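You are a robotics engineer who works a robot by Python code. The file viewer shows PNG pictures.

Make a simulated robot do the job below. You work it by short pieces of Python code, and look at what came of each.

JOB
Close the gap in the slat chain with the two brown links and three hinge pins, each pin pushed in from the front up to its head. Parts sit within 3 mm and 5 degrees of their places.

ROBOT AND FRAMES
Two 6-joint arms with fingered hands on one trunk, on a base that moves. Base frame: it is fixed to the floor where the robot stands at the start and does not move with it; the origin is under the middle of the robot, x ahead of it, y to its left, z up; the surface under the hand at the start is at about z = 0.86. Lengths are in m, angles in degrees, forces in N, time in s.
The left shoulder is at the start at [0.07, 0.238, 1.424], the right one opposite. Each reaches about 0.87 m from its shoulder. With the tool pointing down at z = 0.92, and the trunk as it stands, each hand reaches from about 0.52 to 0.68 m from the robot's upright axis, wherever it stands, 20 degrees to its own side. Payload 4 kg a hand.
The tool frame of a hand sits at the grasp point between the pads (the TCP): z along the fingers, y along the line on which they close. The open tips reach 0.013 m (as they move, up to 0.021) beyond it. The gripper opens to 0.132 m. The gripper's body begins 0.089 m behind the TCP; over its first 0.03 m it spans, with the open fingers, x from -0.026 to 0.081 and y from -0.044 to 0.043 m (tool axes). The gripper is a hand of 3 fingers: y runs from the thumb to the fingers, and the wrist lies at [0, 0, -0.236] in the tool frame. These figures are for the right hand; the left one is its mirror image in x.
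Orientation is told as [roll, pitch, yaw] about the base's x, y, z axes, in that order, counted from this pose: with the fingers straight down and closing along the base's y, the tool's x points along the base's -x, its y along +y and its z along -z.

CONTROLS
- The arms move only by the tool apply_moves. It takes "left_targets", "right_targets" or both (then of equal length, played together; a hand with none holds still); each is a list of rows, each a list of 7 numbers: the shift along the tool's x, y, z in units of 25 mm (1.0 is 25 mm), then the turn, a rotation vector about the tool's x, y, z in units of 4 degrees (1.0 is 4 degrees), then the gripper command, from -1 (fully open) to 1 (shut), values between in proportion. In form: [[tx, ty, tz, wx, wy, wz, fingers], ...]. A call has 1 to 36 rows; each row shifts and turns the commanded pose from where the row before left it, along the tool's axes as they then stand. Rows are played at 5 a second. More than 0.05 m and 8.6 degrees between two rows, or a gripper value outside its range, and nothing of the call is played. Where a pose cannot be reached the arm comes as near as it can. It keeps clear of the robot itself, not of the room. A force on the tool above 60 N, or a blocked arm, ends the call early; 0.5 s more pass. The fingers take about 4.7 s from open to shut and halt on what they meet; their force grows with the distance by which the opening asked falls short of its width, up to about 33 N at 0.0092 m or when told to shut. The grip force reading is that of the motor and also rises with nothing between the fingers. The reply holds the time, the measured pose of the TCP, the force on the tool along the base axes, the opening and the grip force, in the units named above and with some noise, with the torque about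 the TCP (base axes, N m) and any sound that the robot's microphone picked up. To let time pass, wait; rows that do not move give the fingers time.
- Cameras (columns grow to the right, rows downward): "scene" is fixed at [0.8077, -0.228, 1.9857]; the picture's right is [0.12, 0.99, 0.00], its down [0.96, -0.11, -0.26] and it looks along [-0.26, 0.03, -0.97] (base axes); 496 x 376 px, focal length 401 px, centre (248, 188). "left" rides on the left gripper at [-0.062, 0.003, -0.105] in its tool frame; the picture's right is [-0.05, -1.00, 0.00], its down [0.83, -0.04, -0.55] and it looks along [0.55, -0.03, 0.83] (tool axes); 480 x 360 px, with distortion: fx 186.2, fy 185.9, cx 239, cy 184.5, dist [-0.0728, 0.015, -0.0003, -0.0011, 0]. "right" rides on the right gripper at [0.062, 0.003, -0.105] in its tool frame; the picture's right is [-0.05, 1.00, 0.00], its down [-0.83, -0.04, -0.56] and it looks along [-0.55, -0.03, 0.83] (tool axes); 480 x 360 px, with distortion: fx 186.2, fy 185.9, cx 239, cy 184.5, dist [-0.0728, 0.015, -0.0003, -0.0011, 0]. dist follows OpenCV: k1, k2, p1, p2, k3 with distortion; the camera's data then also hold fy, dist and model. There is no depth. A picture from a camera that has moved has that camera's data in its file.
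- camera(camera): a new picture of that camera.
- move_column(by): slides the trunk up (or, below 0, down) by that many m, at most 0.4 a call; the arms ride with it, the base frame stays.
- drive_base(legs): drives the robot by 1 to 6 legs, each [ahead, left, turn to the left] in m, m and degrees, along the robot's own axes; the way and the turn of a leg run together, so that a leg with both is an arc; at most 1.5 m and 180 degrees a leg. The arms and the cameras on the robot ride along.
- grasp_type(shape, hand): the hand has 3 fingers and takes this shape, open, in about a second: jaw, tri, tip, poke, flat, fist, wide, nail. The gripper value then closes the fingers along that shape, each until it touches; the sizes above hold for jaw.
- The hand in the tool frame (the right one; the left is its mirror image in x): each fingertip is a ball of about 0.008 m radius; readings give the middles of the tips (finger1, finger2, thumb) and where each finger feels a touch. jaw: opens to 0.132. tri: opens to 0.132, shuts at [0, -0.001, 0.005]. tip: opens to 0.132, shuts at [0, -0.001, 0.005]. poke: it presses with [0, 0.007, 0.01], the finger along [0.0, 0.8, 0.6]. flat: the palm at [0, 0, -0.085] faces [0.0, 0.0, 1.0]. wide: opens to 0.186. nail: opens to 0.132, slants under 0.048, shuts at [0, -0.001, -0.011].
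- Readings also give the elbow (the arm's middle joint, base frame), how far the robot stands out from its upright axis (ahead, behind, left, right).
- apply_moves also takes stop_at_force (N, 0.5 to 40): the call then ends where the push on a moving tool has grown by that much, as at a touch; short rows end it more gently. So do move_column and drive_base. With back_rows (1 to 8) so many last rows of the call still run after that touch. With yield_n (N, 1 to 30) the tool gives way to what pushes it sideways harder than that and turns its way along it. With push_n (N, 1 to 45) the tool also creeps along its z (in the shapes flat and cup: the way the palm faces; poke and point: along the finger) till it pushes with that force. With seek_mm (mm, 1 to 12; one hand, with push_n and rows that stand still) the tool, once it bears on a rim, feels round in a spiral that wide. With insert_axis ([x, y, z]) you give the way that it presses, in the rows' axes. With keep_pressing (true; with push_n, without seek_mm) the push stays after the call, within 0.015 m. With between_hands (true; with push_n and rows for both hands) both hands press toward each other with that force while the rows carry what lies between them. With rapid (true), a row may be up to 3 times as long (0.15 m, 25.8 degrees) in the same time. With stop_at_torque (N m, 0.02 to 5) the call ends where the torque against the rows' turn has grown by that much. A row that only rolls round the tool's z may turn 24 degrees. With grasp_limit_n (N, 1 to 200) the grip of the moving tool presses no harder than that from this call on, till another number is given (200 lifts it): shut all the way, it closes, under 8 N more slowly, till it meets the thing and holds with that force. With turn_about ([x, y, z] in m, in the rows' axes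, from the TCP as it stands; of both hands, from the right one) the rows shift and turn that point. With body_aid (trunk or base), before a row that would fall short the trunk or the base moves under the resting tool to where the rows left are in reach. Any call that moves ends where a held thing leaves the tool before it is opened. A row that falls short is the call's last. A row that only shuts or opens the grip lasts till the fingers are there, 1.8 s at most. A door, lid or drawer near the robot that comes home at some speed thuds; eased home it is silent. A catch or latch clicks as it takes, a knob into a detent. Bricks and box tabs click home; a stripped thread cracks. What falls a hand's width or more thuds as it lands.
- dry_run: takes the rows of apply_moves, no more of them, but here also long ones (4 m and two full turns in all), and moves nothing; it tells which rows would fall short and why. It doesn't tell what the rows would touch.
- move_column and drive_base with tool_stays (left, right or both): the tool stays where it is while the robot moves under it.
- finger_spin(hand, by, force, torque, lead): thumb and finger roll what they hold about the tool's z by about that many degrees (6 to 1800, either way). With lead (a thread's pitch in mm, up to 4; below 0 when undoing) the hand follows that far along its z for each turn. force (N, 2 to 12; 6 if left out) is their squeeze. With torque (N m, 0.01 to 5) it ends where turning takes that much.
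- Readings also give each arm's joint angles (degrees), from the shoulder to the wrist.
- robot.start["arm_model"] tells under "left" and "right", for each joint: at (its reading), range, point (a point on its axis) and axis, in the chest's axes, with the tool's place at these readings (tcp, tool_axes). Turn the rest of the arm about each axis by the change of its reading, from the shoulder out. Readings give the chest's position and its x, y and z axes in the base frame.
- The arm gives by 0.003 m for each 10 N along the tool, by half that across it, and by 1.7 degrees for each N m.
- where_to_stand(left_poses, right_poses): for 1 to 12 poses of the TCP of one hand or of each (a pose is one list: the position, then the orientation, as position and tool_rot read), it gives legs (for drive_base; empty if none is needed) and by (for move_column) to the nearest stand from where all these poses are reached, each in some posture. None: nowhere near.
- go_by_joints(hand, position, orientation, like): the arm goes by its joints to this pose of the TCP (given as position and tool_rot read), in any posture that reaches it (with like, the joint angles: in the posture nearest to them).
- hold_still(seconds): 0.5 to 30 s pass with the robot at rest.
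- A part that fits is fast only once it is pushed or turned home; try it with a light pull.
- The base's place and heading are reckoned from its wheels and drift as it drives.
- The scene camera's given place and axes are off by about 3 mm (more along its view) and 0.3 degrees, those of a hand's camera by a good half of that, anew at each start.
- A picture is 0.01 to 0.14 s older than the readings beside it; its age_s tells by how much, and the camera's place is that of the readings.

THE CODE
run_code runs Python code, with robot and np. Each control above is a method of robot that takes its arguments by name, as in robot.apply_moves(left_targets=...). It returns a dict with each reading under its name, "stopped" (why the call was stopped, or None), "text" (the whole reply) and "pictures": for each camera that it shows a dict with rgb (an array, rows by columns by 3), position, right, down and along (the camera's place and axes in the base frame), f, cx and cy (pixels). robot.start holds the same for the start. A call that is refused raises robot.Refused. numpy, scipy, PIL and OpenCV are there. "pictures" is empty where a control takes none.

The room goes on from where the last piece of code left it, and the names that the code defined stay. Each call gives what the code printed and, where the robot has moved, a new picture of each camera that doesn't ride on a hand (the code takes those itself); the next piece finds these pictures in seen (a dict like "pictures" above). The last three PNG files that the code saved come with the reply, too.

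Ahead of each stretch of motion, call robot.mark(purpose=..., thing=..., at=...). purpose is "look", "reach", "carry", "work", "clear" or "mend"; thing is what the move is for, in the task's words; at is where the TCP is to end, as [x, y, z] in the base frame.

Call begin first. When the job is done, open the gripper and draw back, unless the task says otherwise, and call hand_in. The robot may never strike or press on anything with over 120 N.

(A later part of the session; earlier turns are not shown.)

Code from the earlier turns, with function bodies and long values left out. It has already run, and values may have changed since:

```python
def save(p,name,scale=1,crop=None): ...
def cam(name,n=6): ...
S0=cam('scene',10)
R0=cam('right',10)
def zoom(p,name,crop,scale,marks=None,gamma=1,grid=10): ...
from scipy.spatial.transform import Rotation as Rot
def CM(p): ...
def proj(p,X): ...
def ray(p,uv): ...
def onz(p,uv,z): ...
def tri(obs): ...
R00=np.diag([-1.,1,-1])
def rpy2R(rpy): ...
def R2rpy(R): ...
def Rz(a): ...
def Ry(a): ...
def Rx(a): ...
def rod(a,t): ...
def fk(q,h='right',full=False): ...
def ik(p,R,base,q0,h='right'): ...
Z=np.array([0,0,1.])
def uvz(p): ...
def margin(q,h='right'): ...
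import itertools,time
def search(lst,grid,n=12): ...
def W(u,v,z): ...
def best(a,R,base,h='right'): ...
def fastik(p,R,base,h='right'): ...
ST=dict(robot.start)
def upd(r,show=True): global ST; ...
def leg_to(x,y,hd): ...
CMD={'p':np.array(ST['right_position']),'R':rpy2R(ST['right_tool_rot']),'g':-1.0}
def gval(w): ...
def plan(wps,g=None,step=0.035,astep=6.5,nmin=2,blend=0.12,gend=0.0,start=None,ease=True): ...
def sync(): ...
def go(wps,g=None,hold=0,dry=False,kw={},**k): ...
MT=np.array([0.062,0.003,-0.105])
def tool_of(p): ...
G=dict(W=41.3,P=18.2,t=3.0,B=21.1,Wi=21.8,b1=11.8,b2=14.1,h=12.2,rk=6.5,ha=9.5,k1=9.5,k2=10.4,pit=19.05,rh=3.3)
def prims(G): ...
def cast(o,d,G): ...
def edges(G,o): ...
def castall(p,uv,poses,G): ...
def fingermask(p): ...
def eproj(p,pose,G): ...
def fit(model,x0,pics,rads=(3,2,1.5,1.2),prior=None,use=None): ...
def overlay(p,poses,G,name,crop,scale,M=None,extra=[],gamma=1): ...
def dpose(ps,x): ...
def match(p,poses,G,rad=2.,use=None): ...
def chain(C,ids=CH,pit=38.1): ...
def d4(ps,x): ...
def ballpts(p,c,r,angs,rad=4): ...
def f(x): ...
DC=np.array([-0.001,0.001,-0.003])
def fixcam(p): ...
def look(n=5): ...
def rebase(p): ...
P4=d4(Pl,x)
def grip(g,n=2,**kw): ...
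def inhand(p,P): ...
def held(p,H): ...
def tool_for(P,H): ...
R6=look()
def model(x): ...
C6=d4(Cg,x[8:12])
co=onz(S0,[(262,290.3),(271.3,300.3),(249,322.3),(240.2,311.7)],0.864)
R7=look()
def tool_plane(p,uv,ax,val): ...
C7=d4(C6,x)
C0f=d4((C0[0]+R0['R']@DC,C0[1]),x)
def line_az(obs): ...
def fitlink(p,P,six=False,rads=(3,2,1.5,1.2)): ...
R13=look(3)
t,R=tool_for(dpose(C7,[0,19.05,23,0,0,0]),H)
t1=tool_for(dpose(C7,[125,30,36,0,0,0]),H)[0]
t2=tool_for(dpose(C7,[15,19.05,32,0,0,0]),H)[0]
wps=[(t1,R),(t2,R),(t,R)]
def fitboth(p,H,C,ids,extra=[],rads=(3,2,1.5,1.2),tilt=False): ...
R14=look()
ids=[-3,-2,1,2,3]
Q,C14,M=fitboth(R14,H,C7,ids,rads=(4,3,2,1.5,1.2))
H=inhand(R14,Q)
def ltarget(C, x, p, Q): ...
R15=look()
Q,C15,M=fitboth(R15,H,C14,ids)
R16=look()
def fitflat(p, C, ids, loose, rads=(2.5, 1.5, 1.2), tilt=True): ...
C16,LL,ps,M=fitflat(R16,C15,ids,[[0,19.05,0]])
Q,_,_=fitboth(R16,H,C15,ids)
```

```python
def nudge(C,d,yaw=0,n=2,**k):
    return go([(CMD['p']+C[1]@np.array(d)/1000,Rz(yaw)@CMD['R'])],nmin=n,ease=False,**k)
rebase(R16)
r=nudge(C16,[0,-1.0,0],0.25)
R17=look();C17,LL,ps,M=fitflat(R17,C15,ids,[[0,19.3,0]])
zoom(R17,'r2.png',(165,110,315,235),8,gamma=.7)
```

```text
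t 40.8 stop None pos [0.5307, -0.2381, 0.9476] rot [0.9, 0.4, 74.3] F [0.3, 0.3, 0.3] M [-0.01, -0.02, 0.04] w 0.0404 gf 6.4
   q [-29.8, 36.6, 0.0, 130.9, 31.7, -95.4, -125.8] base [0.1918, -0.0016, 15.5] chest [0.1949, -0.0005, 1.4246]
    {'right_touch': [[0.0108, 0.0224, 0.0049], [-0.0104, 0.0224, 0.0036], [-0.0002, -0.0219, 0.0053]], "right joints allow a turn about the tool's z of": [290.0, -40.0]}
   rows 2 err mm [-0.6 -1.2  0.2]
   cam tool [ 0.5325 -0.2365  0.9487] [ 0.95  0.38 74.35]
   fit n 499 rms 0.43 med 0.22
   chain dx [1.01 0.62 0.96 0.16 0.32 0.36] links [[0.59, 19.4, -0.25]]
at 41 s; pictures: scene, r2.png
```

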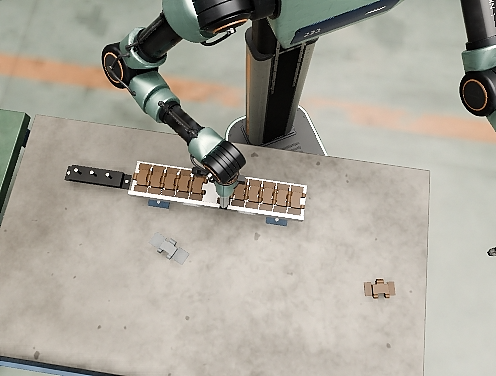

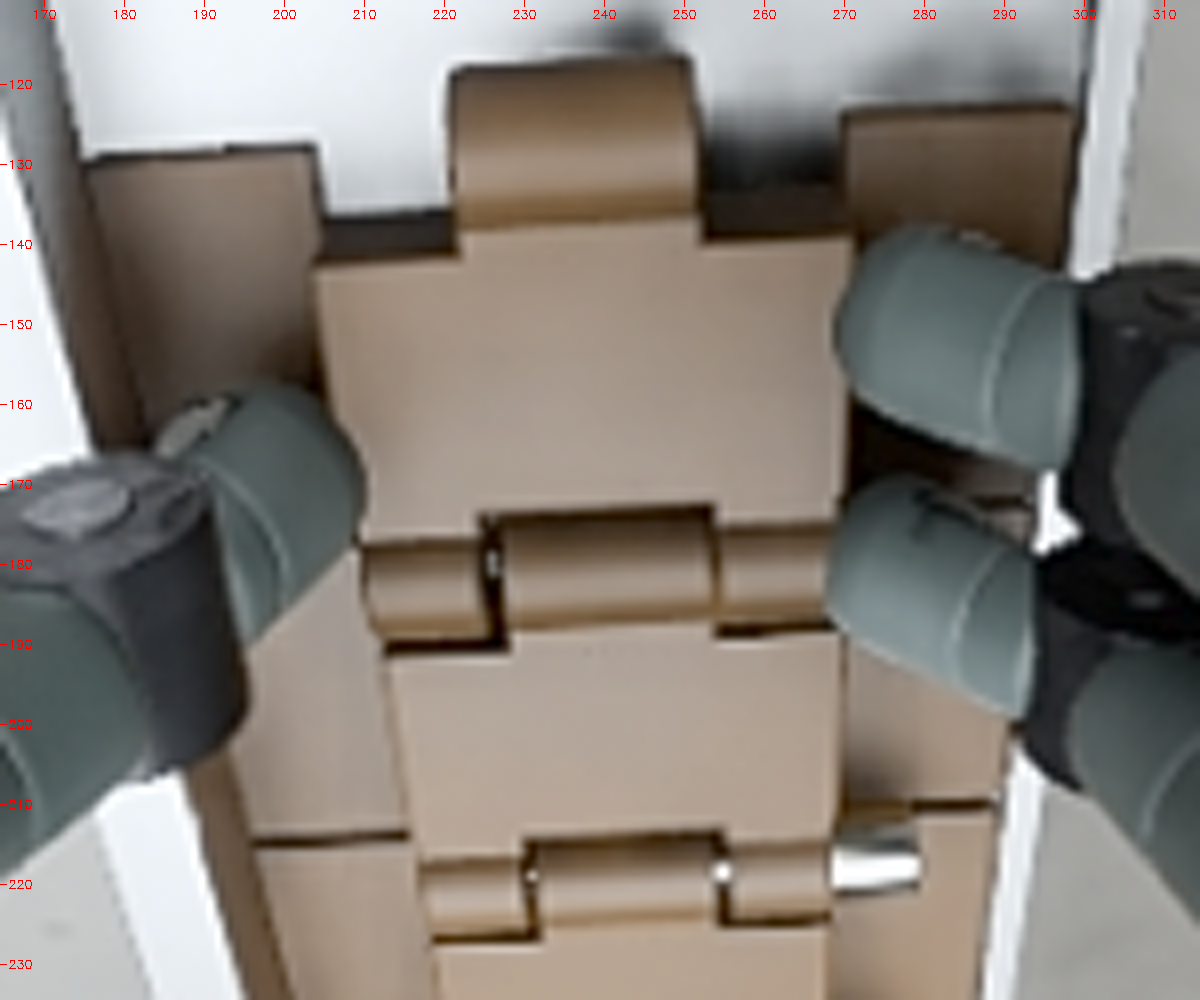

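```python
rebase(R17)
robot.mark(purpose='clear',thing='first brown link',at=[float(a) for a in CMD['p']+[0,0,0.035]])
def multi(segs,kw={},dry=False):
    s=dict(CMD);rows=[]
    for sg in segs:
        sg=dict(sg);wps=sg.pop('wps');hold=sg.pop('hold',0)
        rw,Pp,Rr,g=plan(wps,start=s,**sg);rows+=rw+[[0,0,0,0,0,0,g]]*hold;s=dict(p=Pp[-1],R=Rr[-1],g=g)
    if dry: print(len(rows),robot.dry_run(right_targets=rows)['text']);return
    r=upd(robot.apply_moves(right_targets=rows,**kw));CMD.update(s)
    print('   rows',len(rows),'err mm',((np.array(r['right_position'])-s['p'])*1000).round(1))
    if r['stopped']: sync()
    return r
A=C17[1][:,0];p1=CMD['p']-0.0018*A
r=multi([dict(wps=[(p1,None)],g=gval(0.046),nmin=2,ease=False,hold=1),dict(wps=[(p1+[0,0,0.035],None)],step=0.012)])
R18=look();C18,LL,ps,M=fitflat(R18,C15,ids,[[0,19.3,0]])
zoom(R18,'r2.png',(165,20,315,235),5,gamma=.7)
# pin head size from the chain pictures
def pinpts(o,d,p,rh=4.5,lh=10,rs=3,ls=43):
    # o: centre of the head's underside, d: toward the tip
    e1=np.cross(d,p['position']-o);e1/=np.linalg.norm(e1);e2=np.cross(d,e1);a=np.linspace(0,2*np.pi,40)[:,None];c=np.cos(a)*e1+np.sin(a)*e2
    L=[o+c*rh/1e3,o+(c*rh-d*lh)/1e3]+[np.array([o+s*e1*rh/1e3,o+(s*e1*rh-d*lh)/1e3]) for s in (1,-1)]
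    if ls: L+=[np.array([o+s*e1*rs/1e3,o+(s*e1*rs+d*ls)/1e3]) for s in (1,-1)]+[o+(c*rs+d*ls)/1e3]
    return [proj(p,l) for l in L]
mk=[]
for k in (2,3): mk+=pinpts(dpose(C6,[-21.2,k*38.1,10,0,0,0])[0],C6[1][:,0],R6,ls=0)
zoom(R6,'r.png',(395,80,445,155),14,marks=mk,gamma=.7)
for z in (0.878,0.88,0.882): 
    b=onz(R0,[(113.3,103.6),(140.2,108.8),(167,114.2)],z);print(z,((b-C0f[0])@C0f[1]*1000).round(1).tolist())
b=onz(R0,[(113.3,103.6),(140.2,108.8),(167,114.2)],0.88);mk=[]
for q in b: mk+=pinpts(q+[0,0,0.024],-Z,R0,ls=24)
zoom(R0,'r3.png',(85,75,205,135),11,marks=mk,gamma=.5)
print(((onz(R0,[(94,86.5),(185.4,104.4),(183.7,129.8),(97.5,113)],0.88)-C0f[0])@C0f[1]*1000).round(1))
print(((onz(R0,[(188.5,102.2),(187,127),(200,105),(197.5,128.7)],0.863)-C0f[0])@C0f[1]*1000).round(1))
```

```text
t 43.2 stop None pos [0.5289, -0.2372, 0.9836] rot [1.1, 0.5, 74.4] F [-0.6, -0.1, -1.2] M [-0.02, -0.02, 0.03] w 0.0462 gf 0.1
   q [-30.3, 45.8, 0.0, 136.6, 38.9, -96.0, -117.3] base [0.1918, -0.0016, 15.5] chest [0.1949, -0.0007, 1.4246]
    {"right joints allow a turn about the tool's z of": [290.0, -50.0]}
   rows 8 err mm [-1.9 -1.2 -0.1]
   cam tool [ 0.5277 -0.2369  0.9835] [ 0.95  0.38 74.33]
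   fit n 588 rms 0.41 med 0.22
   chain dx [-0.38 -0.25  0.34  0.02  0.15  0.02] links [[-0.15, 17.99, -0.14]]
0.878 [[2.6, -408.6, -52.1], [2.5, -362.9, -52.1], [2.5, -317.1, -52.1]]
0.88 [[2.0, -407.4, -50.1], [1.9, -362.0, -50.1], [1.9, -316.5, -50.1]]
0.882 [[1.4, -406.3, -48.1], [1.3, -361.1, -48.1], [1.3, -315.9, -48.1]]
[[ -19.5 -436.2  -50.1]
 [ -20.5 -286.6  -50.1]
 [  23.4 -286.5  -50.1]
 [  23.6 -437.6  -50.1]]
[[ -21.4 -285.5  -67.1]
 [  22.9 -284.6  -67.1]
 [ -20.9 -265.3  -67.1]
 [  22.1 -265.1  -67.1]]
at 43 s; pictures: scene, r2.png, r.png, r3.png
```

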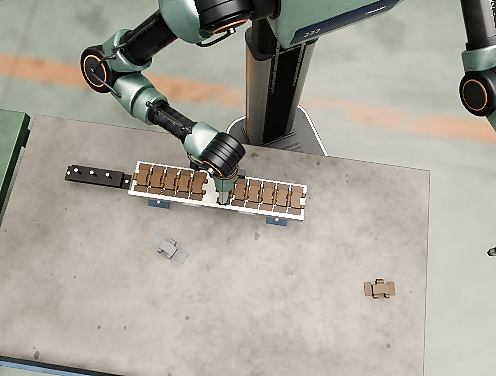

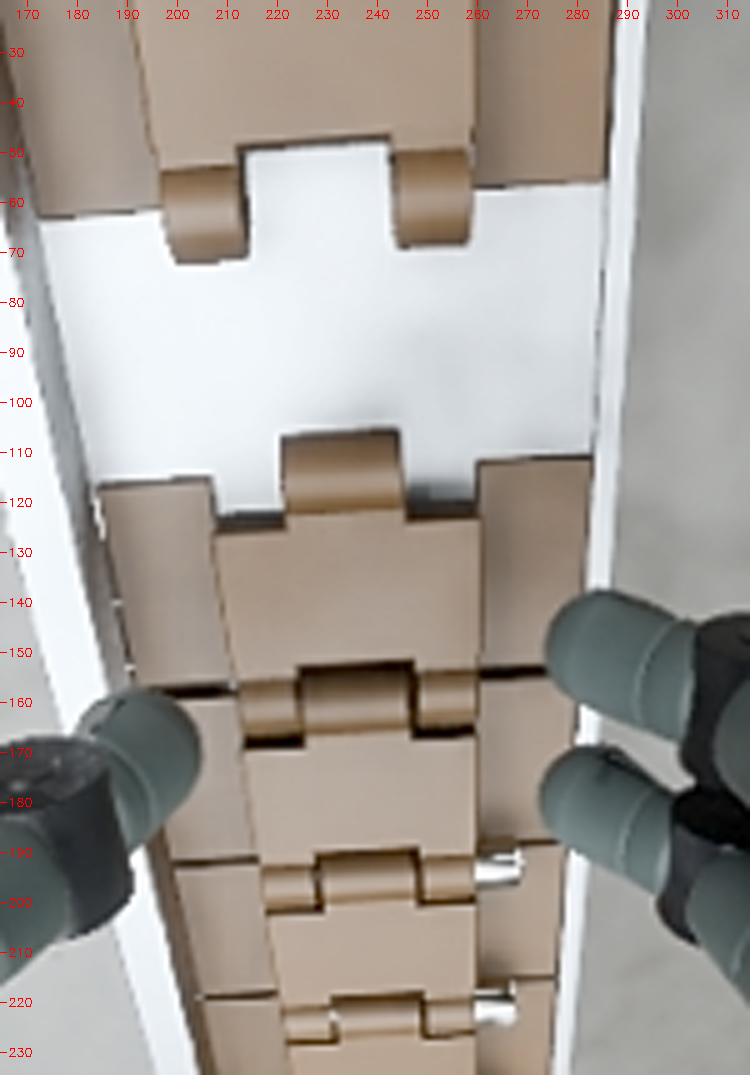

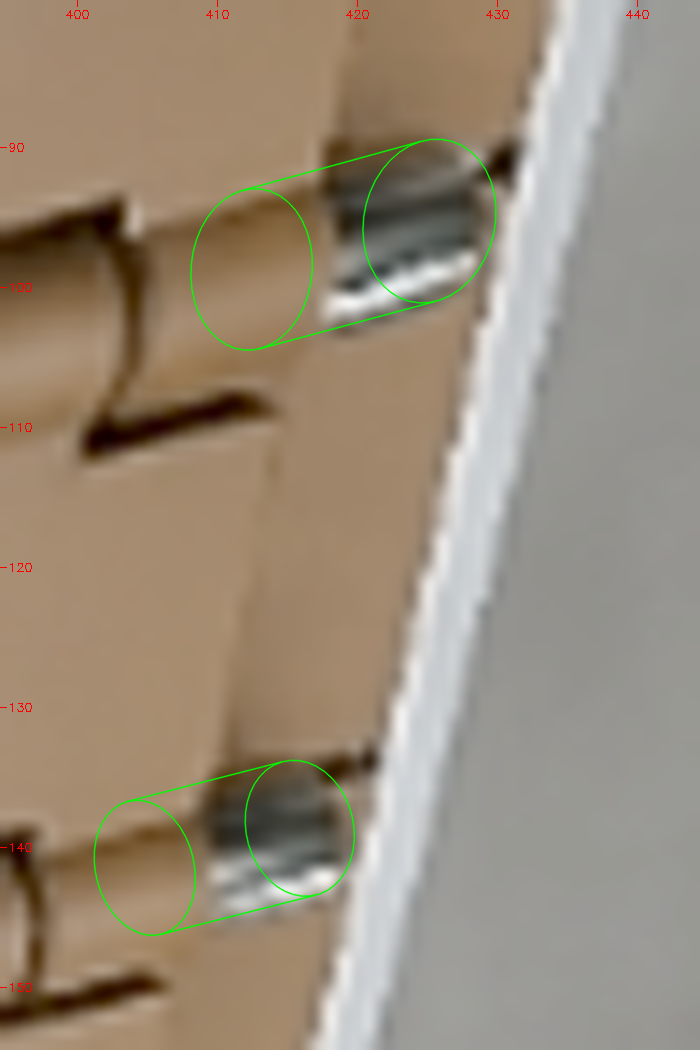

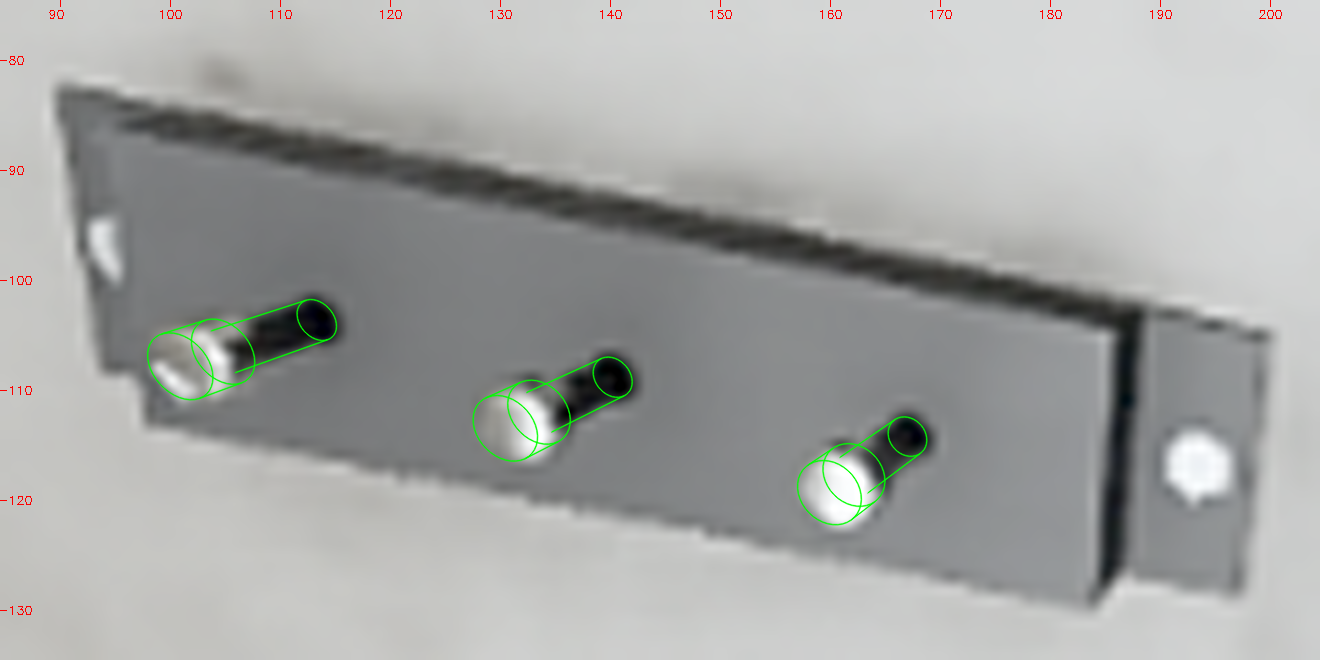

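```python
def gframe(s,th,beta=30):
    b=np.radians(beta);t=np.radians(th);n=np.array([-s*np.cos(b),np.sin(b),0]);z=np.array([0,0,1.])
    d=z*np.cos(t)+n*np.sin(t);up=-z*np.sin(t)+n*np.cos(t)
    return np.array([s*0.0063,0.0,0.0047]),np.c_[d,np.cross(up,d),up]   # pinch point, axes (pin dir, side, up) in the tool
CHN=(np.array([0.5235,-0.2640,0.930]),Rz(-15.2))
def ins_pose(C,k,a,GF,dz=0,db=0): return tool_for(dpose(C,[a,k*38.1+db,10+dz,0,0,0]),GF)
def pick_pose(C,b,psi,GF,dz=0): return tool_for((dpose(C,[1,b,-21+dz,0,0,0])[0],Rz(psi)@Ry(90)),GF)
caps=[([0.012,0.0094,0.005],[0.012,0.027,-0.008],.008),([0.012,0.027,-0.008],[0.012,0.048,-0.036],.0105),([-0.012,0.009,0.005],[-0.012,0.027,-0.008],.008),([-0.012,0.027,-0.008],[-0.012,0.048,-0.036],.0105),([0,-0.0104,0.004],[0,-0.022,-0.015],.009),([0,-0.022,-0.015],[0,-0.048,-0.038],.011)]
def clear(X):
    o=MT+DC;L=o+np.linspace(0,1,200)[:,None]*(X-o);m=9
    for a,b,r in caps:
        a=np.array(a);b=np.array(b);t=np.clip((L-a)@(b-a)/((b-a)@(b-a)),0,1);m=min(m,(np.linalg.norm(L-a-t[:,None]*(b-a),axis=1)-r).min())
    return round(m*1000,1)
for s in (1,-1):
    for th in (0,10,20,30,40,50):
        c,F=gframe(s,th);print(s,th,'cam',((MT+DC-c)@F*1000).round(0),'clear',[float(clear(c+F[:,0]*l/1e3)) for l in (20,30,40,48,60)])
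for s in (1,-1):
  for th in (10,20,30,40):
    GF=gframe(s,th);res=[]
    for bu,bv,hd in itertools.product([-0.15,-0.1,-0.05,0,0.05],[-0.1,-0.05,0,0.05,0.1],[-5,5,15,25]):
        b=W(bu,bv,0);base=(b[0],b[1],hd,0);m0=99
        for ps_ in [(dpose(CHN,[0,-12,45,0,0,0])[0],rpy2R([0,0,74.8])),(dpose(CHN,[0,-12,17,0,0,0])[0],rpy2R([0,0,74.8])),ins_pose(CHN,1,-85,GF),ins_pose(CHN,-1,-85,GF,10),ins_pose(CHN,1,-38,GF,0,12)]:
            m0=min(m0,best(*ps_,base)[0])
            if m0<4: break
        if m0<4: continue
        for psi in range(-180,180,30):
            m=m0
            for b_,dz in ((-406,0),(-316,45),(-406,45)):
                m=min(m,best(*pick_pose(CHN,b_,psi,GF,dz),base)[0])
                if m<0:break
            res.append((round(float(m),1),round(float(m0),1),bu,bv,hd,psi))
    res.sort(reverse=True);print(s,th,res[:4],[r for r in res if -60<=r[-1]<=30][:3])
```

```text
1 0 cam [-113.   31.  -45.] clear [1.1, 2.1, 3.6, 5.0, 7.0]
1 10 cam [-119.   31.  -25.] clear [-0.7, -1.2, -1.2, -0.8, 0.1]
1 20 cam [-121.   31.   -4.] clear [-1.5, -3.1, -4.6, -5.6, -6.7]
1 30 cam [-120.   31.   17.] clear [-0.9, -1.9, -2.4, -2.7, -3.1]
1 40 cam [-115.   31.   38.] clear [0.8, 1.1, 1.3, 1.5, 1.8]
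1 50 cam [-107.   31.   57.] clear [2.5, 0.1, -1.1, -1.9, -2.9]
-1 0 cam [-113.   30.   60.] clear [2.6, 1.4, 0.4, 0.4, 1.3]
-1 10 cam [-101.   30.   79.] clear [1.0, -1.4, -1.4, 0.1, 3.1]
-1 20 cam [-85.  30.  95.] clear [-1.2, -3.1, -0.4, 2.7, 7.3]
-1 30 cam [-67.  30. 109.] clear [-3.1, -2.9, 2.1, 6.3, 12.2]
-1 40 cam [-48.  30. 119.] clear [-4.7, -1.5, 5.0, 10.0, 16.9]
-1 50 cam [-26.  30. 125.] clear [-5.9, 0.0, 7.6, 13.2, 20.9]
1 10 [(13.7, 14.8, -0.1, -0.1, 25, 30), (13.6, 13.6, -0.1, -0.05, 15, 60), (13.6, 13.6, -0.1, -0.05, 15, -150), (12.9, 12.9, 0.05, 0.1, 5, 30)] [(13.7, 14.8, -0.1, -0.1, 25, 30), (12.9, 12.9, 0.05, 0.1, 5, 30), (9.7, 9.7, -0.05, -0.05, 15, 30)]
1 20 [(14.5, 17.4, -0.15, -0.1, 25, 90), (14.0, 14.8, -0.1, -0.1, 25, 60), (13.6, 13.6, -0.1, -0.05, 15, 60), (13.4, 18.4, -0.1, -0.05, 25, 60)] [(12.0, 12.0, 0, 0, 15, 30), (11.2, 19.1, -0.05, -0.05, 25, 30), (10.4, 13.0, -0.05, -0.1, 25, 30)]
1 30 [(18.4, 18.4, -0.1, -0.05, 25, 60), (17.4, 17.4, -0.15, -0.1, 25, 90), (16.2, 16.3, -0.15, -0.05, 25, 90), (14.8, 14.8, -0.1, -0.1, 25, 60)] [(11.8, 12.0, 0, 0, 15, 30), (11.0, 13.0, -0.05, -0.1, 25, 30), (9.2, 10.6, 0, 0, 25, 30)]
1 40 [(17.4, 17.4, -0.15, -0.1, 25, 90), (16.3, 16.3, -0.15, -0.05, 25, 90), (15.3, 19.1, -0.05, -0.05, 25, 60), (15.2, 15.2, -0.05, 0, 25, 60)] [(7.9, 16.1, 0, -0.05, 25, 30), (7.0, 7.0, 0.05, -0.05, 25, 30), (4.0, 10.5, 0.05, 0, 15, 30)]
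-1 10 [(6.2, 6.2, -0.15, -0.1, 25, 120), (6.2, 6.2, -0.15, -0.1, 25, 90), (6.0, 6.0, -0.15, -0.1, 15, 150), (6.0, 6.0, -0.15, -0.1, 15, 120)] [(4.1, 4.1, -0.1, -0.1, 25, 30), (-99.0, 6.5, -0.15, -0.05, 15, 30), (-99.0, 6.5, -0.15, -0.05, 15, 0)]
-1 20 [(13.6, 17.4, -0.15, -0.1, 25, 90), (13.6, 13.6, -0.1, -0.05, 15, 90), (13.6, 13.6, -0.1, -0.05, 15, 60), (13.2, 13.2, -0.1, 0, 15, 90)] [(12.3, 12.3, -0.05, -0.1, 25, 0), (12.0, 12.0, 0, 0, 15, 30), (9.8, 15.4, -0.05, -0.05, 25, 30)]
-1 30 [(18.0, 18.4, -0.1, -0.05, 25, 60), (17.3, 17.3, -0.05, 0.05, 15, 60), (17.2, 17.4, -0.15, -0.1, 25, 90), (14.9, 16.3, -0.15, -0.05, 25, 90)] [(11.3, 12.0, 0, 0, 15, 30), (10.6, 13.0, -0.05, -0.1, 25, 30), (8.5, 8.5, 0.05, 0.05, 15, 30)]
-1 40 [(17.7, 18.4, -0.1, -0.05, 25, 60), (17.4, 17.4, -0.15, -0.1, 25, 90), (16.3, 16.3, -0.15, -0.05, 25, 90), (15.6, 15.6, 0, 0.05, 15, 60)] [(8.5, 8.5, 0.05, 0.05, 15, 30), (7.5, 16.2, 0, -0.05, 25, 30), (5.4, 5.4, 0.05, -0.05, 25, 30)]
at 43 s; pictures: none, as the robot has not moved
```

```python
c2=onz(S0,[(363.7,281.7),(393.3,281.2),(395,294.3),(364.7,295.2)],0.864)
d=c2[0]+c2[3]-c2[1]-c2[2];yaw2=np.degrees(np.arctan2(d[1],d[0]));pos2=c2.mean(0)-co.mean(0)+P4[0];print(pos2,yaw2)
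Pb=(pos2,Rz(yaw2))
x,sd,M=fit(lambda x:(G,[[d4(Pb,np.r_[x[:2],0,x[2]])]]*2),np.zeros(3),[R6,R7],rads=(3,2,1.5));print(x);Pb=d4(Pb,np.r_[x[:2],0,x[2]*.5])
tg=dpose(Pb,[0,7.5,50,0,0,0])[0];Rg=Pb[1]@Ry(0.7)@Rz(90)@R00
bB=np.array([0.182,0.16,0]);sh=bB-[0.1918,-0.0016,0]
print(best(tg-[0,0,.035],Rg,(bB[0],bB[1],15.5,0)))
rebase(R18);p0=CMD['p'];e=tg-sh
wps=[(np.r_[(p0*.55+e*.45)[:2],0.985],rpy2R([0,0,38])),(e,Rg)]
go(wps,g=gval(0.052),dry=True)
robot.mark(purpose='reach',thing='second brown link',at=[float(tg[0]),float(tg[1]),0.878])
r=go(wps,g=gval(0.052))
r=upd(robot.drive_base(legs=[leg_to(bB[0],bB[1],15.5)]))
R19=look();P19,M=fitlink(R19,Pb,rads=(8,5,3,2,1.5))
overlay(R19,[P19],G,'r.png',(150,90,330,215),7,M,gamma=.7)
```

```text
[0.8317 0.1411 0.8603] -95.47206193113746
   fit n 418 rms 0.38 med 0.21
[-0.6762  2.6987  0.2007]
(-99, array([0., 0., 0., 0., 0., 0., 0.]))
15 right hand would fall short: row 6 (row 6: joint 5 at its end (1 is at the shoulder); short by 0.03 m and 6.0 degrees; another posture of the arm reaches the last pose; with body_aid the robot looks for a place from which the rows are in reach)
right fingertips at the last pose, as now bent (base frame): [[0.843, 0.012, 0.905], [0.867, 0.01, 0.906], [0.85, -0.052, 0.907]]
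t 45.0 stop None pos [0.626, -0.1741, 0.9833] rot [0.2, -0.2, 50.3] F [-0.7, 0.2, 0.4] M [0.01, 0.04, 0.0] w 0.0516 gf 0.0
   q [-4.9, 14.6, 0.0, 121.4, 16.4, -115.2, -116.2] base [0.1918, -0.0016, 15.5] chest [0.1951, -0.0001, 1.4246]
    {'right hand out of reach, approached as far as the arm can': 'row 6 (row 6: joint 5 at its end (1 is at the shoulder); short by 0.031 m and 6.0 degrees)', "right joints allow a turn about the tool's z of": [280.0, -50.0]}
   rows 15 err mm [-225.7 -153.4   73. ]
t 46.9 stop None pos [0.616, -0.0133, 0.9845] rot [0.1, -0.1, 50.1] F [0.2, 0.2, 0.4] M [0.01, 0.0, 0.0] w 0.0516 gf 0.0
   q [-4.9, 14.6, 0.0, 121.4, 16.4, -115.2, -116.2] base [0.1852, 0.1591, 15.4] chest [0.1868, 0.1628, 1.4221]
   cam tool [ 0.6169 -0.0114  0.9836] [ 0.11 -0.21 50.08]
   fit n 256 rms 0.29 med 0.13
   dx [-2.32  1.17 -1.42 -0.1 ] TCP in link [ 175.28 -203.11  124.78] rot [ 0.15  0.2  55.55]
at 47 s; pictures: scene, r.png
```

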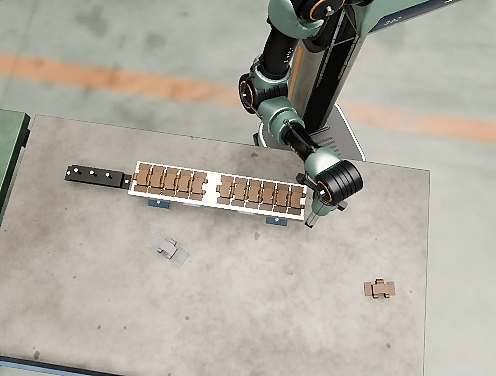

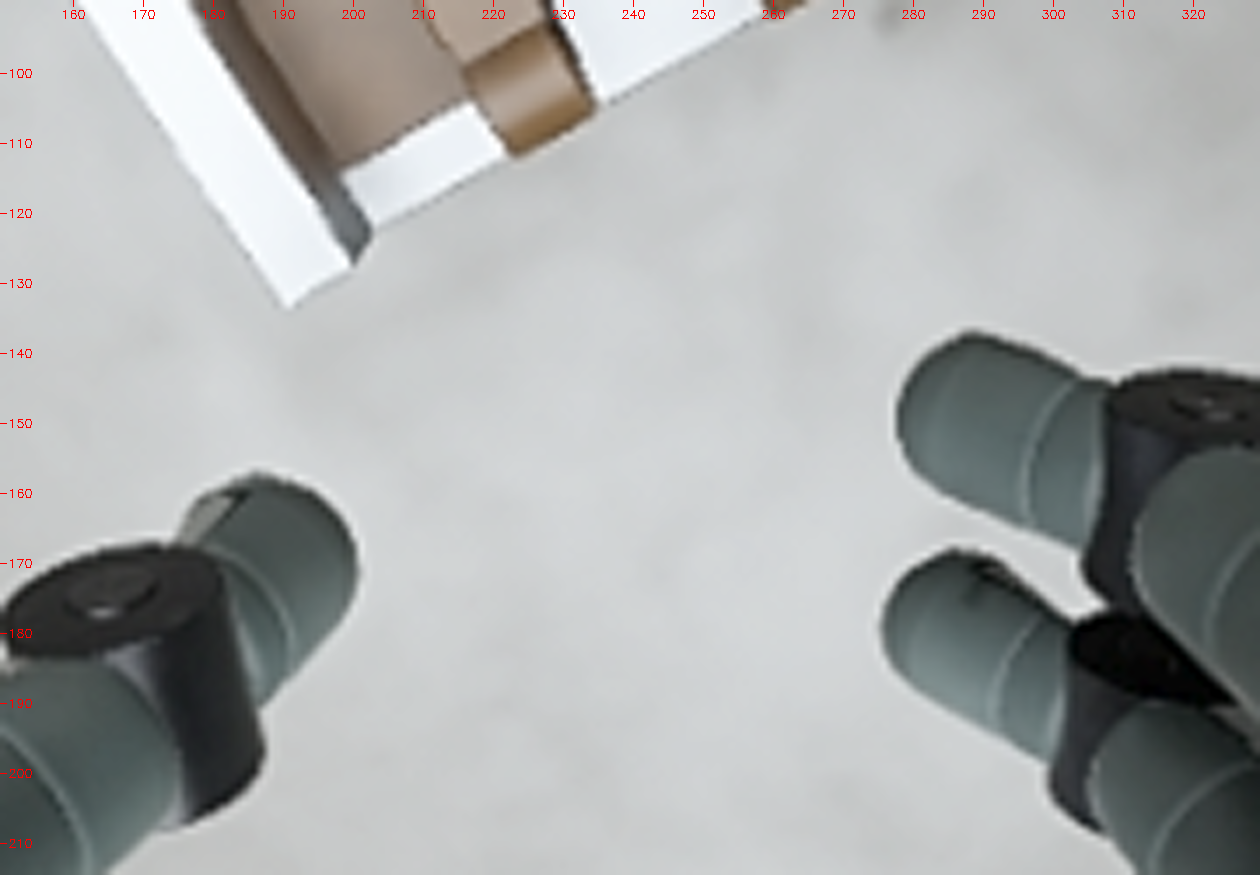

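```python
def basenow(): 
    b=ST['robot x, y, heading'];return (b[0],b[1],b[2],0)
def check(wps,**k):
    rows,Pp,Rr,g=plan(wps,**k);ms=[best(a,R,basenow()) for a,R in zip(Pp,Rr)]
    print('   margins',[int(m[0]) for m in ms],'end q',ms[-1][1].round(0))
    t=robot.dry_run(right_targets=rows)['text'];print('   ',len(rows),t.split('\n')[0]);return t.startswith('every row')
P19[0][2]=0.86
rebase(R19);Rg=P19[1]@Ry(0.7)@Rz(90)@R00;p0=CMD['p']
tg=dpose(P19,[0,7.5,38,0,0,0])[0];print(tg)
wps=[(p0+[0.02,0.005,-0.018],Rz(-5)@CMD['R']),(tg,Rg)]
check(wps);check(wps+[(tg-[0,0,0.023],Rg)])
for b in [(0.185,0.159,15.4,0),(0.185,0.18,15.4,0),(0.185,0.159,19,0),(0.195,0.17,18,0)]: print(b,best(tg-[0,0,0.023],Rg,b))
```

```text
[0.8433 0.143  0.898 ]
   margins [0, 0, 2, 4, 6, 9, 12, 16, 20, 19, 19, 18] end q [ 49.  -4.   0.  28.  -2. -76. -66.]
    11 every row is in reach
   margins [0, 0, 2, 4, 6, 9, 12, 16, 20, 19, 19, 19, -99] end q [0. 0. 0. 0. 0. 0. 0.]
    12 every row is in reach
(0.185, 0.159, 15.4, 0) (-99, array([0., 0., 0., 0., 0., 0., 0.]))
(0.185, 0.18, 15.4, 0) (np.float64(17.52588499521486), array([ 50.6111,  -2.116 ,   0.    ,  19.5259,  -0.6764, -70.0556, -67.2631]))
(0.185, 0.159, 19, 0) (np.float64(22.597056263256526), array([ 45.0608,  -0.4029,   0.    ,  30.0278,   0.4219, -74.9641, -65.3512]))
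(0.195, 0.17, 18, 0) (np.float64(22.252726143625814), array([ 41.1779,  -0.7473,   0.    ,  37.0287,   0.1373, -78.0921, -66.0635]))
at 47 s; pictures: scene
```

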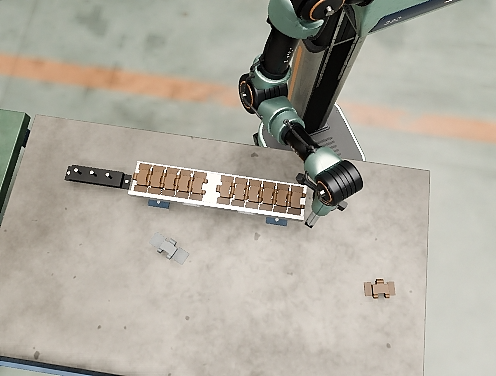

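```python
tg=dpose(P19,[0,7.5,36,0,0,0])[0]
r=go([wps[0],(tg,Rg)],g=gval(0.049),hold=1)
R20=look();P20,M=fitlink(R20,P19,rads=(6,4,2,1.5,1.2))
overlay(R20,[P20],G,'r.png',(165,100,315,210),8,M,gamma=.7)
```

```text
t 50.2 stop None pos [0.8436, 0.142, 0.8992] rot [0.7, -0.2, -5.1] F [-0.5, -0.7, -0.5] M [-0.01, 0.02, -0.01] w 0.05 gf 0.2
   q [46.9, -4.0, 0.0, 31.9, -2.3, -78.3, -66.1] base [0.1852, 0.1591, 15.4] chest [0.1871, 0.162, 1.4245]
    {"right joints allow a turn about the tool's z of": [230.0, -100.0]}
   rows 12 err mm [ 0.3 -1.   3.2]
   cam tool [0.8435 0.1399 0.8981] [ 0.54 -0.15 -5.12]
   fit n 191 rms 0.31 med 0.2
   dx [ 3.22 -2.97  0.61  0.1 ] TCP in link [-0.13 10.96 37.53] rot [0.15 0.54 0.24]
at 50 s; pictures: scene, r.png
```

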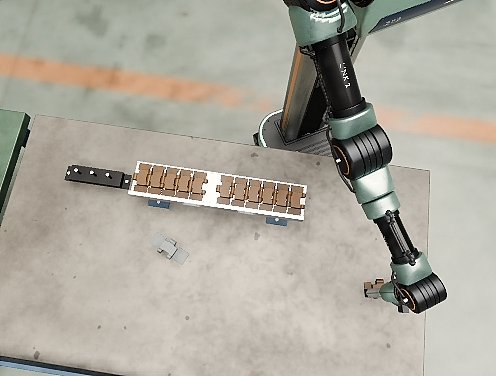

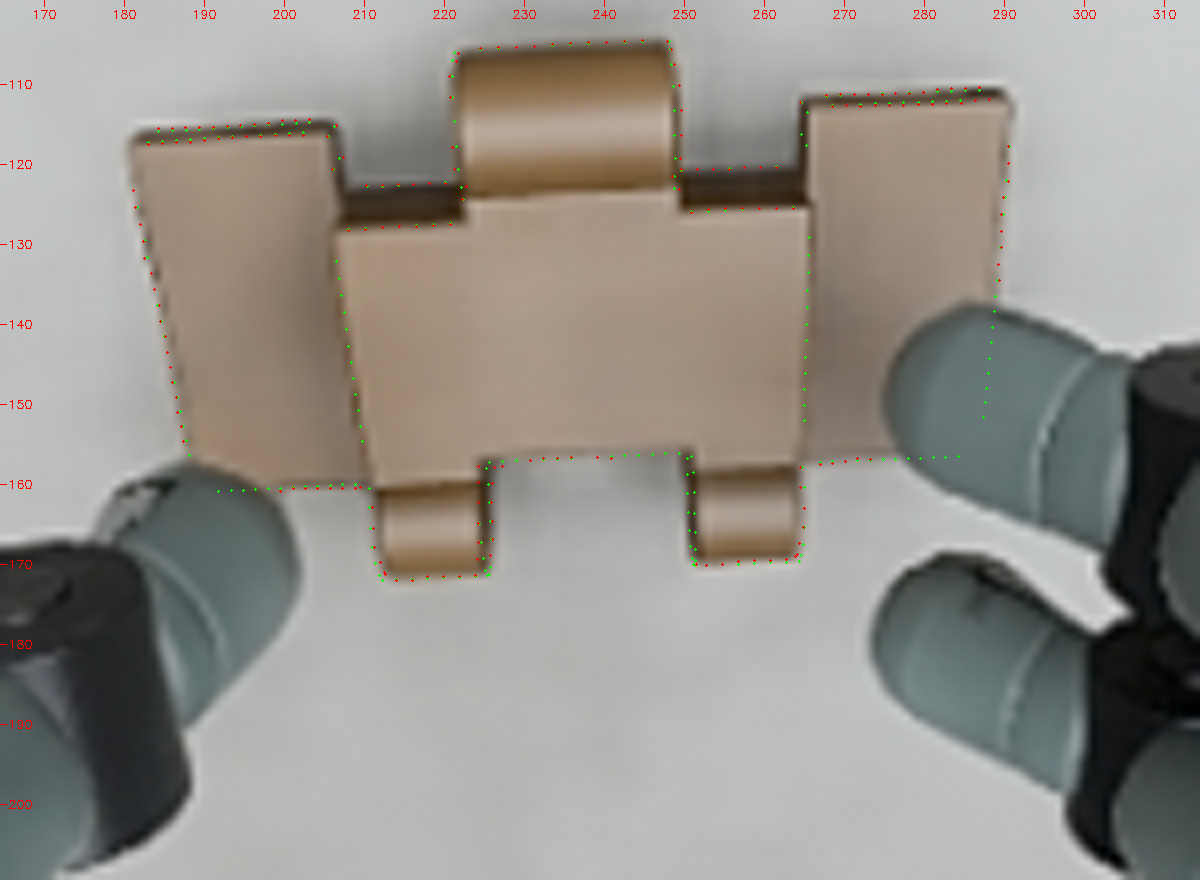

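```python
rebase(R20);Rg=P20[1]@Ry(0.7)@Rz(90)@R00
r=multi([dict(wps=[(dpose(P20,[0.6,7.3,22,0,0,0])[0],Rg)],step=0.005,ease=False),dict(wps=[(dpose(P20,[0.6,7.3,14.5,0,0,0])[0],Rg)],step=0.0016,ease=False)],kw=dict(stop_at_force=4))
R21=look();P21,M=fitlink(R21,P20)
overlay(R21,[P21],G,'r.png',(165,110,315,210),8,M,gamma=.7)
```

```text
t 52.5 stop stopped in row 9 (right hand): the force on the tool changed by as much as was asked; the commanded pose now lies on the row's line, as far along as the tool got pos [0.8388, 0.141, 0.8781] rot [0.8, 0.0, -5.6] F [0.7, -0.2, 2.2] M [-0.07, 0.01, 0.0] w 0.0478 gf 0.2
   q [48.9, -3.8, 0.0, 24.3, -1.8, -72.8, -65.6] base [0.1852, 0.1591, 15.4] chest [0.1868, 0.1619, 1.4245]
    {'right_touch': [None, None, [-0.0002, -0.0372, 0.0138]], "right joints allow a turn about the tool's z of": [230.0, -100.0], 'stopped in row 9 (right hand)': "the force on the tool changed by as much as was asked; the commanded pose now lies on the row's line, as far along as the tool got"}
   rows 9 err mm [-0.9  1.4  3. ]
   cam tool [0.8405 0.1406 0.8784] [ 0.83 -0.11 -5.64]
   fit n 180 rms 0.27 med 0.16
   dx [-1.64  0.84 -0.59 -0.01] TCP in link [ 1.11  7.07 18.37] rot [ 0.12  0.83 -0.26]
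at 52 s; pictures: scene, r.png
```

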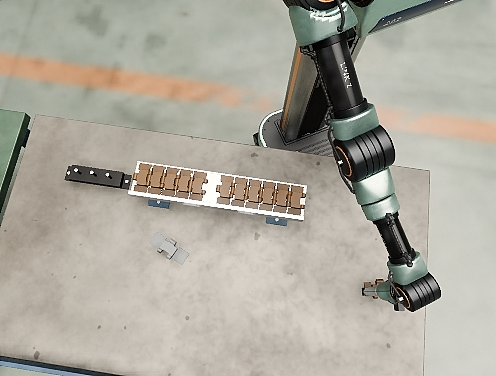

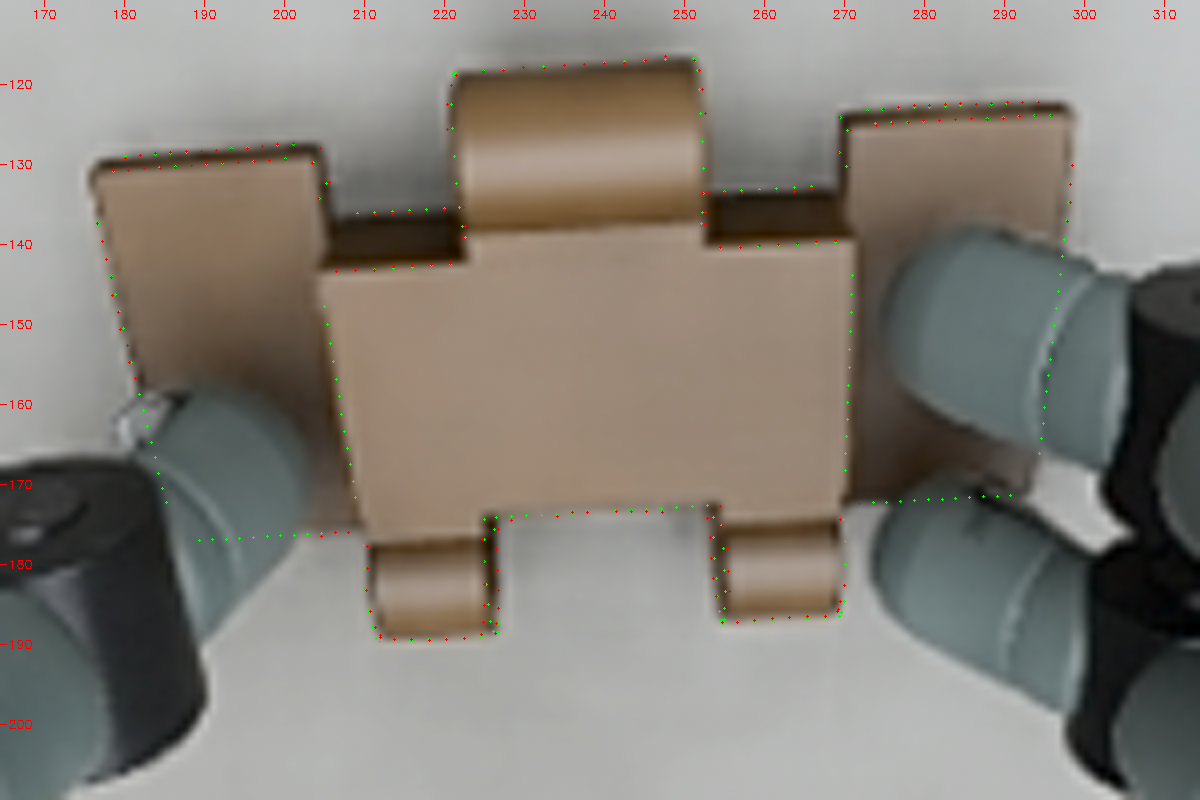

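```python
r=grip(gval(0.030),4,grasp_limit_n=7,push_n=5)
R22=look();P22,M=fitlink(R22,P21);H=inhand(R22,P22);rebase(R22)
robot.mark(purpose='carry',thing='second brown link',at=[0.5205,-0.275,0.948])
r=go([(CMD['p']+[-0.002,-0.001,0.016],None)],step=0.006)
R23=look(3);Q,M=fitlink(R23,held(R23,H),True)
body=np.array([[x,y,z] for x in np.linspace(-.026,.081,8) for y in np.linspace(-.044,.044,6) for z in (-.089,-.12)]+[[x,y,-.045] for x in (-.028,.028) for y in (-.068,.068)])
def bedclear(t,R,C):
    X=((t+body@R.T)-C[0])@C[1]*1000;lo=np.array([-46,-236,-70]);hi=np.array([53,236,17])
    return np.linalg.norm(np.maximum(0,np.maximum(lo-X,X-hi)),axis=1).min()
for th in (20,25,30):
    GF=gframe(-1,th);res=[]
    print(th,{psi:int(bedclear(*pick_pose(CHN,-316,psi,GF),CHN)) for psi in range(0,100,15)})
    for bu,bv,hd in itertools.product([-0.075,-0.05,-0.025,0,0.025],[-0.025,0,0.025,0.05,0.075],[10,15,20]):
        b=W(bu,bv,0);base=(b[0],b[1],hd,0);m0=99
        for ps_ in [(dpose(CHN,[0,-12,55,0,0,0])[0],rpy2R([0,0,74.8])),(dpose(CHN,[0,-12,17,0,0,0])[0],rpy2R([0,0,74.8])),ins_pose(CHN,1,-85,GF),ins_pose(CHN,-1,-85,GF,10),ins_pose(CHN,1,-38,GF,0,12)]:
            m0=min(m0,best(*ps_,base)[0])
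            if m0<8: break
        if m0<8: continue
        for psi in (15,30,45,60):
            m=m0
            for b_,dz in ((-406,0),(-316,45),(-406,45)): m=min(m,best(*pick_pose(CHN,b_,psi,GF,dz),base)[0])
            if m<8: continue
            t,R=pick_pose(CHN,-406,psi,GF,45);_,Pp,Rr,_=plan([ins_pose(CHN,-1,-85,GF,20)],start=dict(p=t,R=R,g=0),step=.08,astep=20)
            mp=min(best(a,R,base)[0] for a,R in zip(Pp,Rr))
            res.append((round(float(min(m,mp)),1),round(float(m0),1),bu,bv,hd,psi))
    res.sort(reverse=True);print(th,res[:5],[r for r in res if r[-1]<=30][:3])
```

```text
t 54.2 stop None pos [0.8386, 0.1408, 0.8776] rot [0.8, 0.0, -5.7] F [-0.3, -0.7, 6.1] M [-0.17, 0.03, -0.01] w 0.0403 gf 7.2
   q [49.7, -3.9, 0.0, 22.6, -1.9, -71.9, -65.4] base [0.1852, 0.1591, 15.4] chest [0.1863, 0.1613, 1.4237]
    {'left_mean force': [0.17, 0.01, 0.11], 'right_mean force': [0.2, -0.57, 4.94], 'right_touch': [[0.0113, 0.0232, 0.0048], [-0.011, 0.0215, 0.0039], [-0.0004, -0.0255, 0.0097]], "right joints allow a turn about the tool's z of": [230.0, -100.0]}
   tips [[0.0119, 0.0282, 0.0052], [-0.0121, 0.0279, 0.0054], [0.0, -0.0282, 0.0043]]
   cam tool [0.8396 0.1412 0.8781] [ 0.67  0.09 -5.66]
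   fit n 171 rms 0.28 med 0.1
   dx [-0.79 -0.77  0.51  0.04] TCP in link [ 1.38  6.89 17.54] rot [-0.08  0.67 -0.33]
t 55.6 stop None pos [0.8367, 0.1402, 0.893] rot [1.0, 0.1, -5.6] F [-0.1, -0.7, -0.8] M [0.02, 0.02, 0.0] w 0.04 gf 7.3
   q [44.8, -3.8, 0.0, 34.7, -1.8, -79.1, -66.0] base [0.1852, 0.1591, 15.4] chest [0.1874, 0.1619, 1.4228]
    {'right_touch': [[0.0111, 0.0237, 0.0049], [-0.0116, 0.0221, 0.004], [0.0006, -0.0206, 0.0048]], "right joints allow a turn about the tool's z of": [230.0, -100.0]}
   rows 5 err mm [-0.9 -0.  -1.1]
   cam tool [0.8374 0.1398 0.8915] [ 1.01  0.   -5.63]
   fit n 171 rms 0.25 med 0.1
   dx [ 0.03  0.1  -0.52  0.2  -0.52 -0.14] TCP in link [ 1.5   6.86 18.02] rot [-0.29  1.19 -0.19]
20 {0: 10, 15: 12, 30: 20, 45: 17, 60: 16, 75: 2, 90: 0}
20 [(2.8, 10.0, -0.075, -0.025, 10, 60), (-50.0, 14.3, -0.025, -0.025, 20, 30), (-50.0, 14.3, -0.025, -0.025, 20, 15), (-50.0, 14.3, -0.075, 0, 20, 60), (-50.0, 14.1, -0.075, -0.025, 20, 60)] [(-50.0, 14.3, -0.025, -0.025, 20, 30), (-50.0, 14.3, -0.025, -0.025, 20, 15), (-50.0, 14.0, -0.05, -0.025, 20, 30)]
25 {0: 9, 15: 10, 30: 13, 45: 8, 60: 5, 75: 1, 90: 0}
25 [(9.7, 10.0, -0.075, -0.025, 10, 60), (-0.2, 10.5, -0.075, 0, 10, 60), (-50.0, 18.5, -0.025, 0, 20, 45), (-50.0, 18.5, -0.025, 0, 20, 30), (-50.0, 17.2, -0.05, 0, 20, 60)] [(-50.0, 18.5, -0.025, 0, 20, 30), (-50.0, 16.6, 0, 0, 20, 30), (-50.0, 15.0, 0.025, 0.025, 15, 30)]
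30 {0: 7, 15: 8, 30: 5, 45: 0, 60: 0, 75: 0, 90: 0}
30 [(10.0, 10.0, -0.075, -0.025, 10, 60), (-50.0, 19.6, -0.05, 0.025, 20, 60), (-50.0, 19.5, -0.075, 0.025, 20, 60), (-50.0, 18.5, -0.025, 0, 20, 60), (-50.0, 18.5, -0.025, 0, 20, 45)] [(-50.0, 16.4, 0, 0, 20, 30), (-50.0, 14.8, 0.025, 0.025, 15, 30), (-50.0, 14.3, 0, -0.025, 20, 30)]
at 56 s; pictures: scene
```

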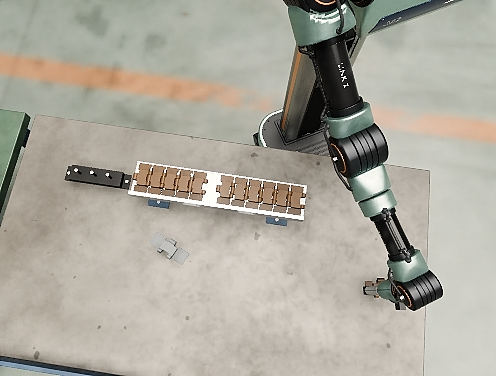

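```python
GF=gframe(-1,22)
for bu,bv,hd in [(-0.025,0,20),(-0.025,0.02,16),(0,0.02,16),(-0.04,0.0,15)]:
    b=W(bu,bv,0);base=(b[0],b[1],hd,0);print(base)
    for nm,ps_ in [('gap up',(dpose(CHN,[0,-12,52,0,0,0])[0],rpy2R([0,0,74.8]))),('gap',(dpose(CHN,[0,-12,17,0,0,0])[0],rpy2R([0,0,74.8]))),('ins+1',ins_pose(CHN,1,-85,GF)),('ins-1',ins_pose(CHN,-1,-85,GF,10)),('push+1',ins_pose(CHN,1,-38,GF,0,12)),('pick1',pick_pose(CHN,-406,40,GF)),('pick3',pick_pose(CHN,-316,40,GF)),('pick3up',pick_pose(CHN,-316,40,GF,50))]:
        m,q=best(*ps_,base);print('   ',nm,round(m),q.round(0))
```

```text
(np.float64(-0.024113935461444955), np.float64(0.0065968262491343235), 20, 0)
    gap up 19 [  -0.   47.    0.  100.   47.  -96. -138.]
    gap 22 [  -1.   42.    0.   95.   42.  -93. -141.]
    ins+1 22 [-37.  -1.   0. 111. -75. -33. 146.]
    ins-1 15 [-46.  16.   0. 115. -69. -39. 157.]
    push+1 26 [-30.   3.   0. 107. -67. -36. 140.]
    pick1 20 [ -1.  60.   0.  40.  50. -77.   0.]
    pick3 22 [ -6.  58.   0.  60.  49. -85.  16.]
    pick3up 11 [-16.  69.   0.  69.  61. -85.  22.]
(np.float64(-0.018836474462137497), np.float64(0.025887974618290288), 16, 0)
    gap up 15 [   5.   41.    0.   97.   41. -100. -144.]
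    gap 19 [   4.   37.    0.   93.   37.  -96. -147.]
    ins+1 22 [-36.  -1.   0. 111. -73. -30. 143.]
    ins-1 17 [-44.  17.   0. 114. -68. -36. 155.]
    push+1 26 [-28.   3.   0. 107. -65. -32. 137.]
    pick1 25 [ 15.  55.   0.  30.  36. -77.  -7.]
    pick3 27 [  4.  53.   0.  55.  39. -87.  10.]
    pick3up 19 [ -2.  61.   0.  65.  49. -92.  15.]
(np.float64(0.005277460999307458), np.float64(0.019291148369155964), 16, 0)
    gap up 16 [  -0.   43.    0.  103.   43.  -99. -140.]
    gap 19 [  -1.   39.    0.   98.   39.  -96. -144.]
    ins+1 19 [-40.  -4.   0. 112. -79. -28. 147.]
    ins-1 14 [-48.  14.   0. 116. -73. -35. 158.]
    push+1 23 [-32.  -0.   0. 109. -69. -31. 139.]
    pick1 21 [ -1.  59.   0.  45.  48. -78.   1.]
    pick3 23 [ -5.  57.   0.  63.  46. -86.  16.]
    pick3up 13 [-14.  67.   0.  72.  58. -87.  22.]
(np.float64(-0.03858229673831193), np.float64(0.010554921998614917), 15, 0)
    gap up 11 [  11.   33.    0.   92.   34. -104. -148.]
    gap 16 [  11.   31.    0.   88.   31.  -99. -151.]
    ins+1 19 [-32.  -4.   0. 108. -71. -29. 137.]
    ins-1 25 [-39.  13.   0. 113. -65. -34. 147.]
    push+1 23 [-24.  -0.   0. 104. -64. -31. 132.]
    pick1 25 [ 23.  52.   0.  27.  29. -78.  -7.]
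    pick3 25 [ 12.  49.   0.  51.  31. -90.   8.]
    pick3up 19 [  7.  55.   0.  62.  39. -96.  12.]
at 56 s; pictures: none, as the robot has not moved
```

```python
H=inhand(R23,Q);rebase(R23)
bC=(-0.019,0.026,16.0);bn=basenow()
t,R=tool_for(dpose(CHN,[0,-19.05,33,0,0,0]),H)
Rb=Rz(bn[2]-bC[2]);t_=np.array([bn[0],bn[1],0])+Rb@(t-[bC[0],bC[1],0]);R_=Rb@R;print(t_)
wps=[(t_,R_)]
if check(wps,step=0.022,astep=5):
    r=go(wps,step=0.022,astep=5)
    p=look(2);Q,M=fitlink(p,held(p,H),True);H=inhand(p,Q)
    if not r['stopped'] and p['t'][2]>0.975:
        r=upd(robot.drive_base(legs=[leg_to(*bC)]))
        R24=look();ids=[-4,-3,-2,1,2]
        overlay(R24,[held(R24,H)]+chain(CHN,ids+[0]),G,'r.png',(140,0,340,260),5,gamma=.7)
```

```text
[ 0.7228 -0.1487  0.981 ]
   margins [19, 19, 20, 22, 23, 22, 19, 17, 15, 14, 12, 11, 11, 10, 10, 11, 12, 13, 13] end q [   6.   40.    0.   95.   41. -101. -145.]
    18 every row is in reach
t 60.2 stop None pos [0.7216, -0.1499, 0.9846] rot [1.4, 0.5, 74.0] F [0.1, -0.4, -1.4] M [-0.02, 0.0, 0.02] w 0.04 gf 7.0
   q [6.1, 40.3, 0.0, 96.4, 41.2, -102.2, -144.3] base [0.1852, 0.1591, 15.4] chest [0.1859, 0.1597, 1.4247]
    {'right_touch': [[0.0115, 0.0233, 0.0059], [-0.0113, 0.0228, 0.004], [0.0003, -0.0207, 0.005]], "right joints allow a turn about the tool's z of": [310.0, -20.0]}
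   rows 18 err mm [-1.2 -1.2  3.6]
   cam tool [ 0.7224 -0.1488  0.9831] [ 1.39  0.47 73.88]
   fit n 178 rms 0.3 med 0.19
   dx [ 0.    0.08 -0.07 -0.01  0.08  0.02] TCP in link [ 1.48  6.77 18.1 ] rot [-0.28  1.11 -0.21]
t 62.6 stop None pos [0.5132, -0.2794, 0.9843] rot [1.3, 0.5, 74.6] F [0.4, -1.3, -0.4] M [0.02, 0.01, -0.02] w 0.0397 gf 7.4
   q [6.1, 40.2, 0.0, 96.3, 41.2, -102.2, -144.3] base [-0.0287, 0.025, 16.1] chest [-0.0246, 0.0242, 1.4244]
    {'right_touch': [[0.0107, 0.0225, 0.0042], [-0.0115, 0.0211, 0.004], [0.001, -0.022, 0.0047]]}
   cam tool [ 0.513  -0.2775  0.9832] [ 1.34  0.39 74.4 ]
at 63 s; pictures: scene, r.png
```

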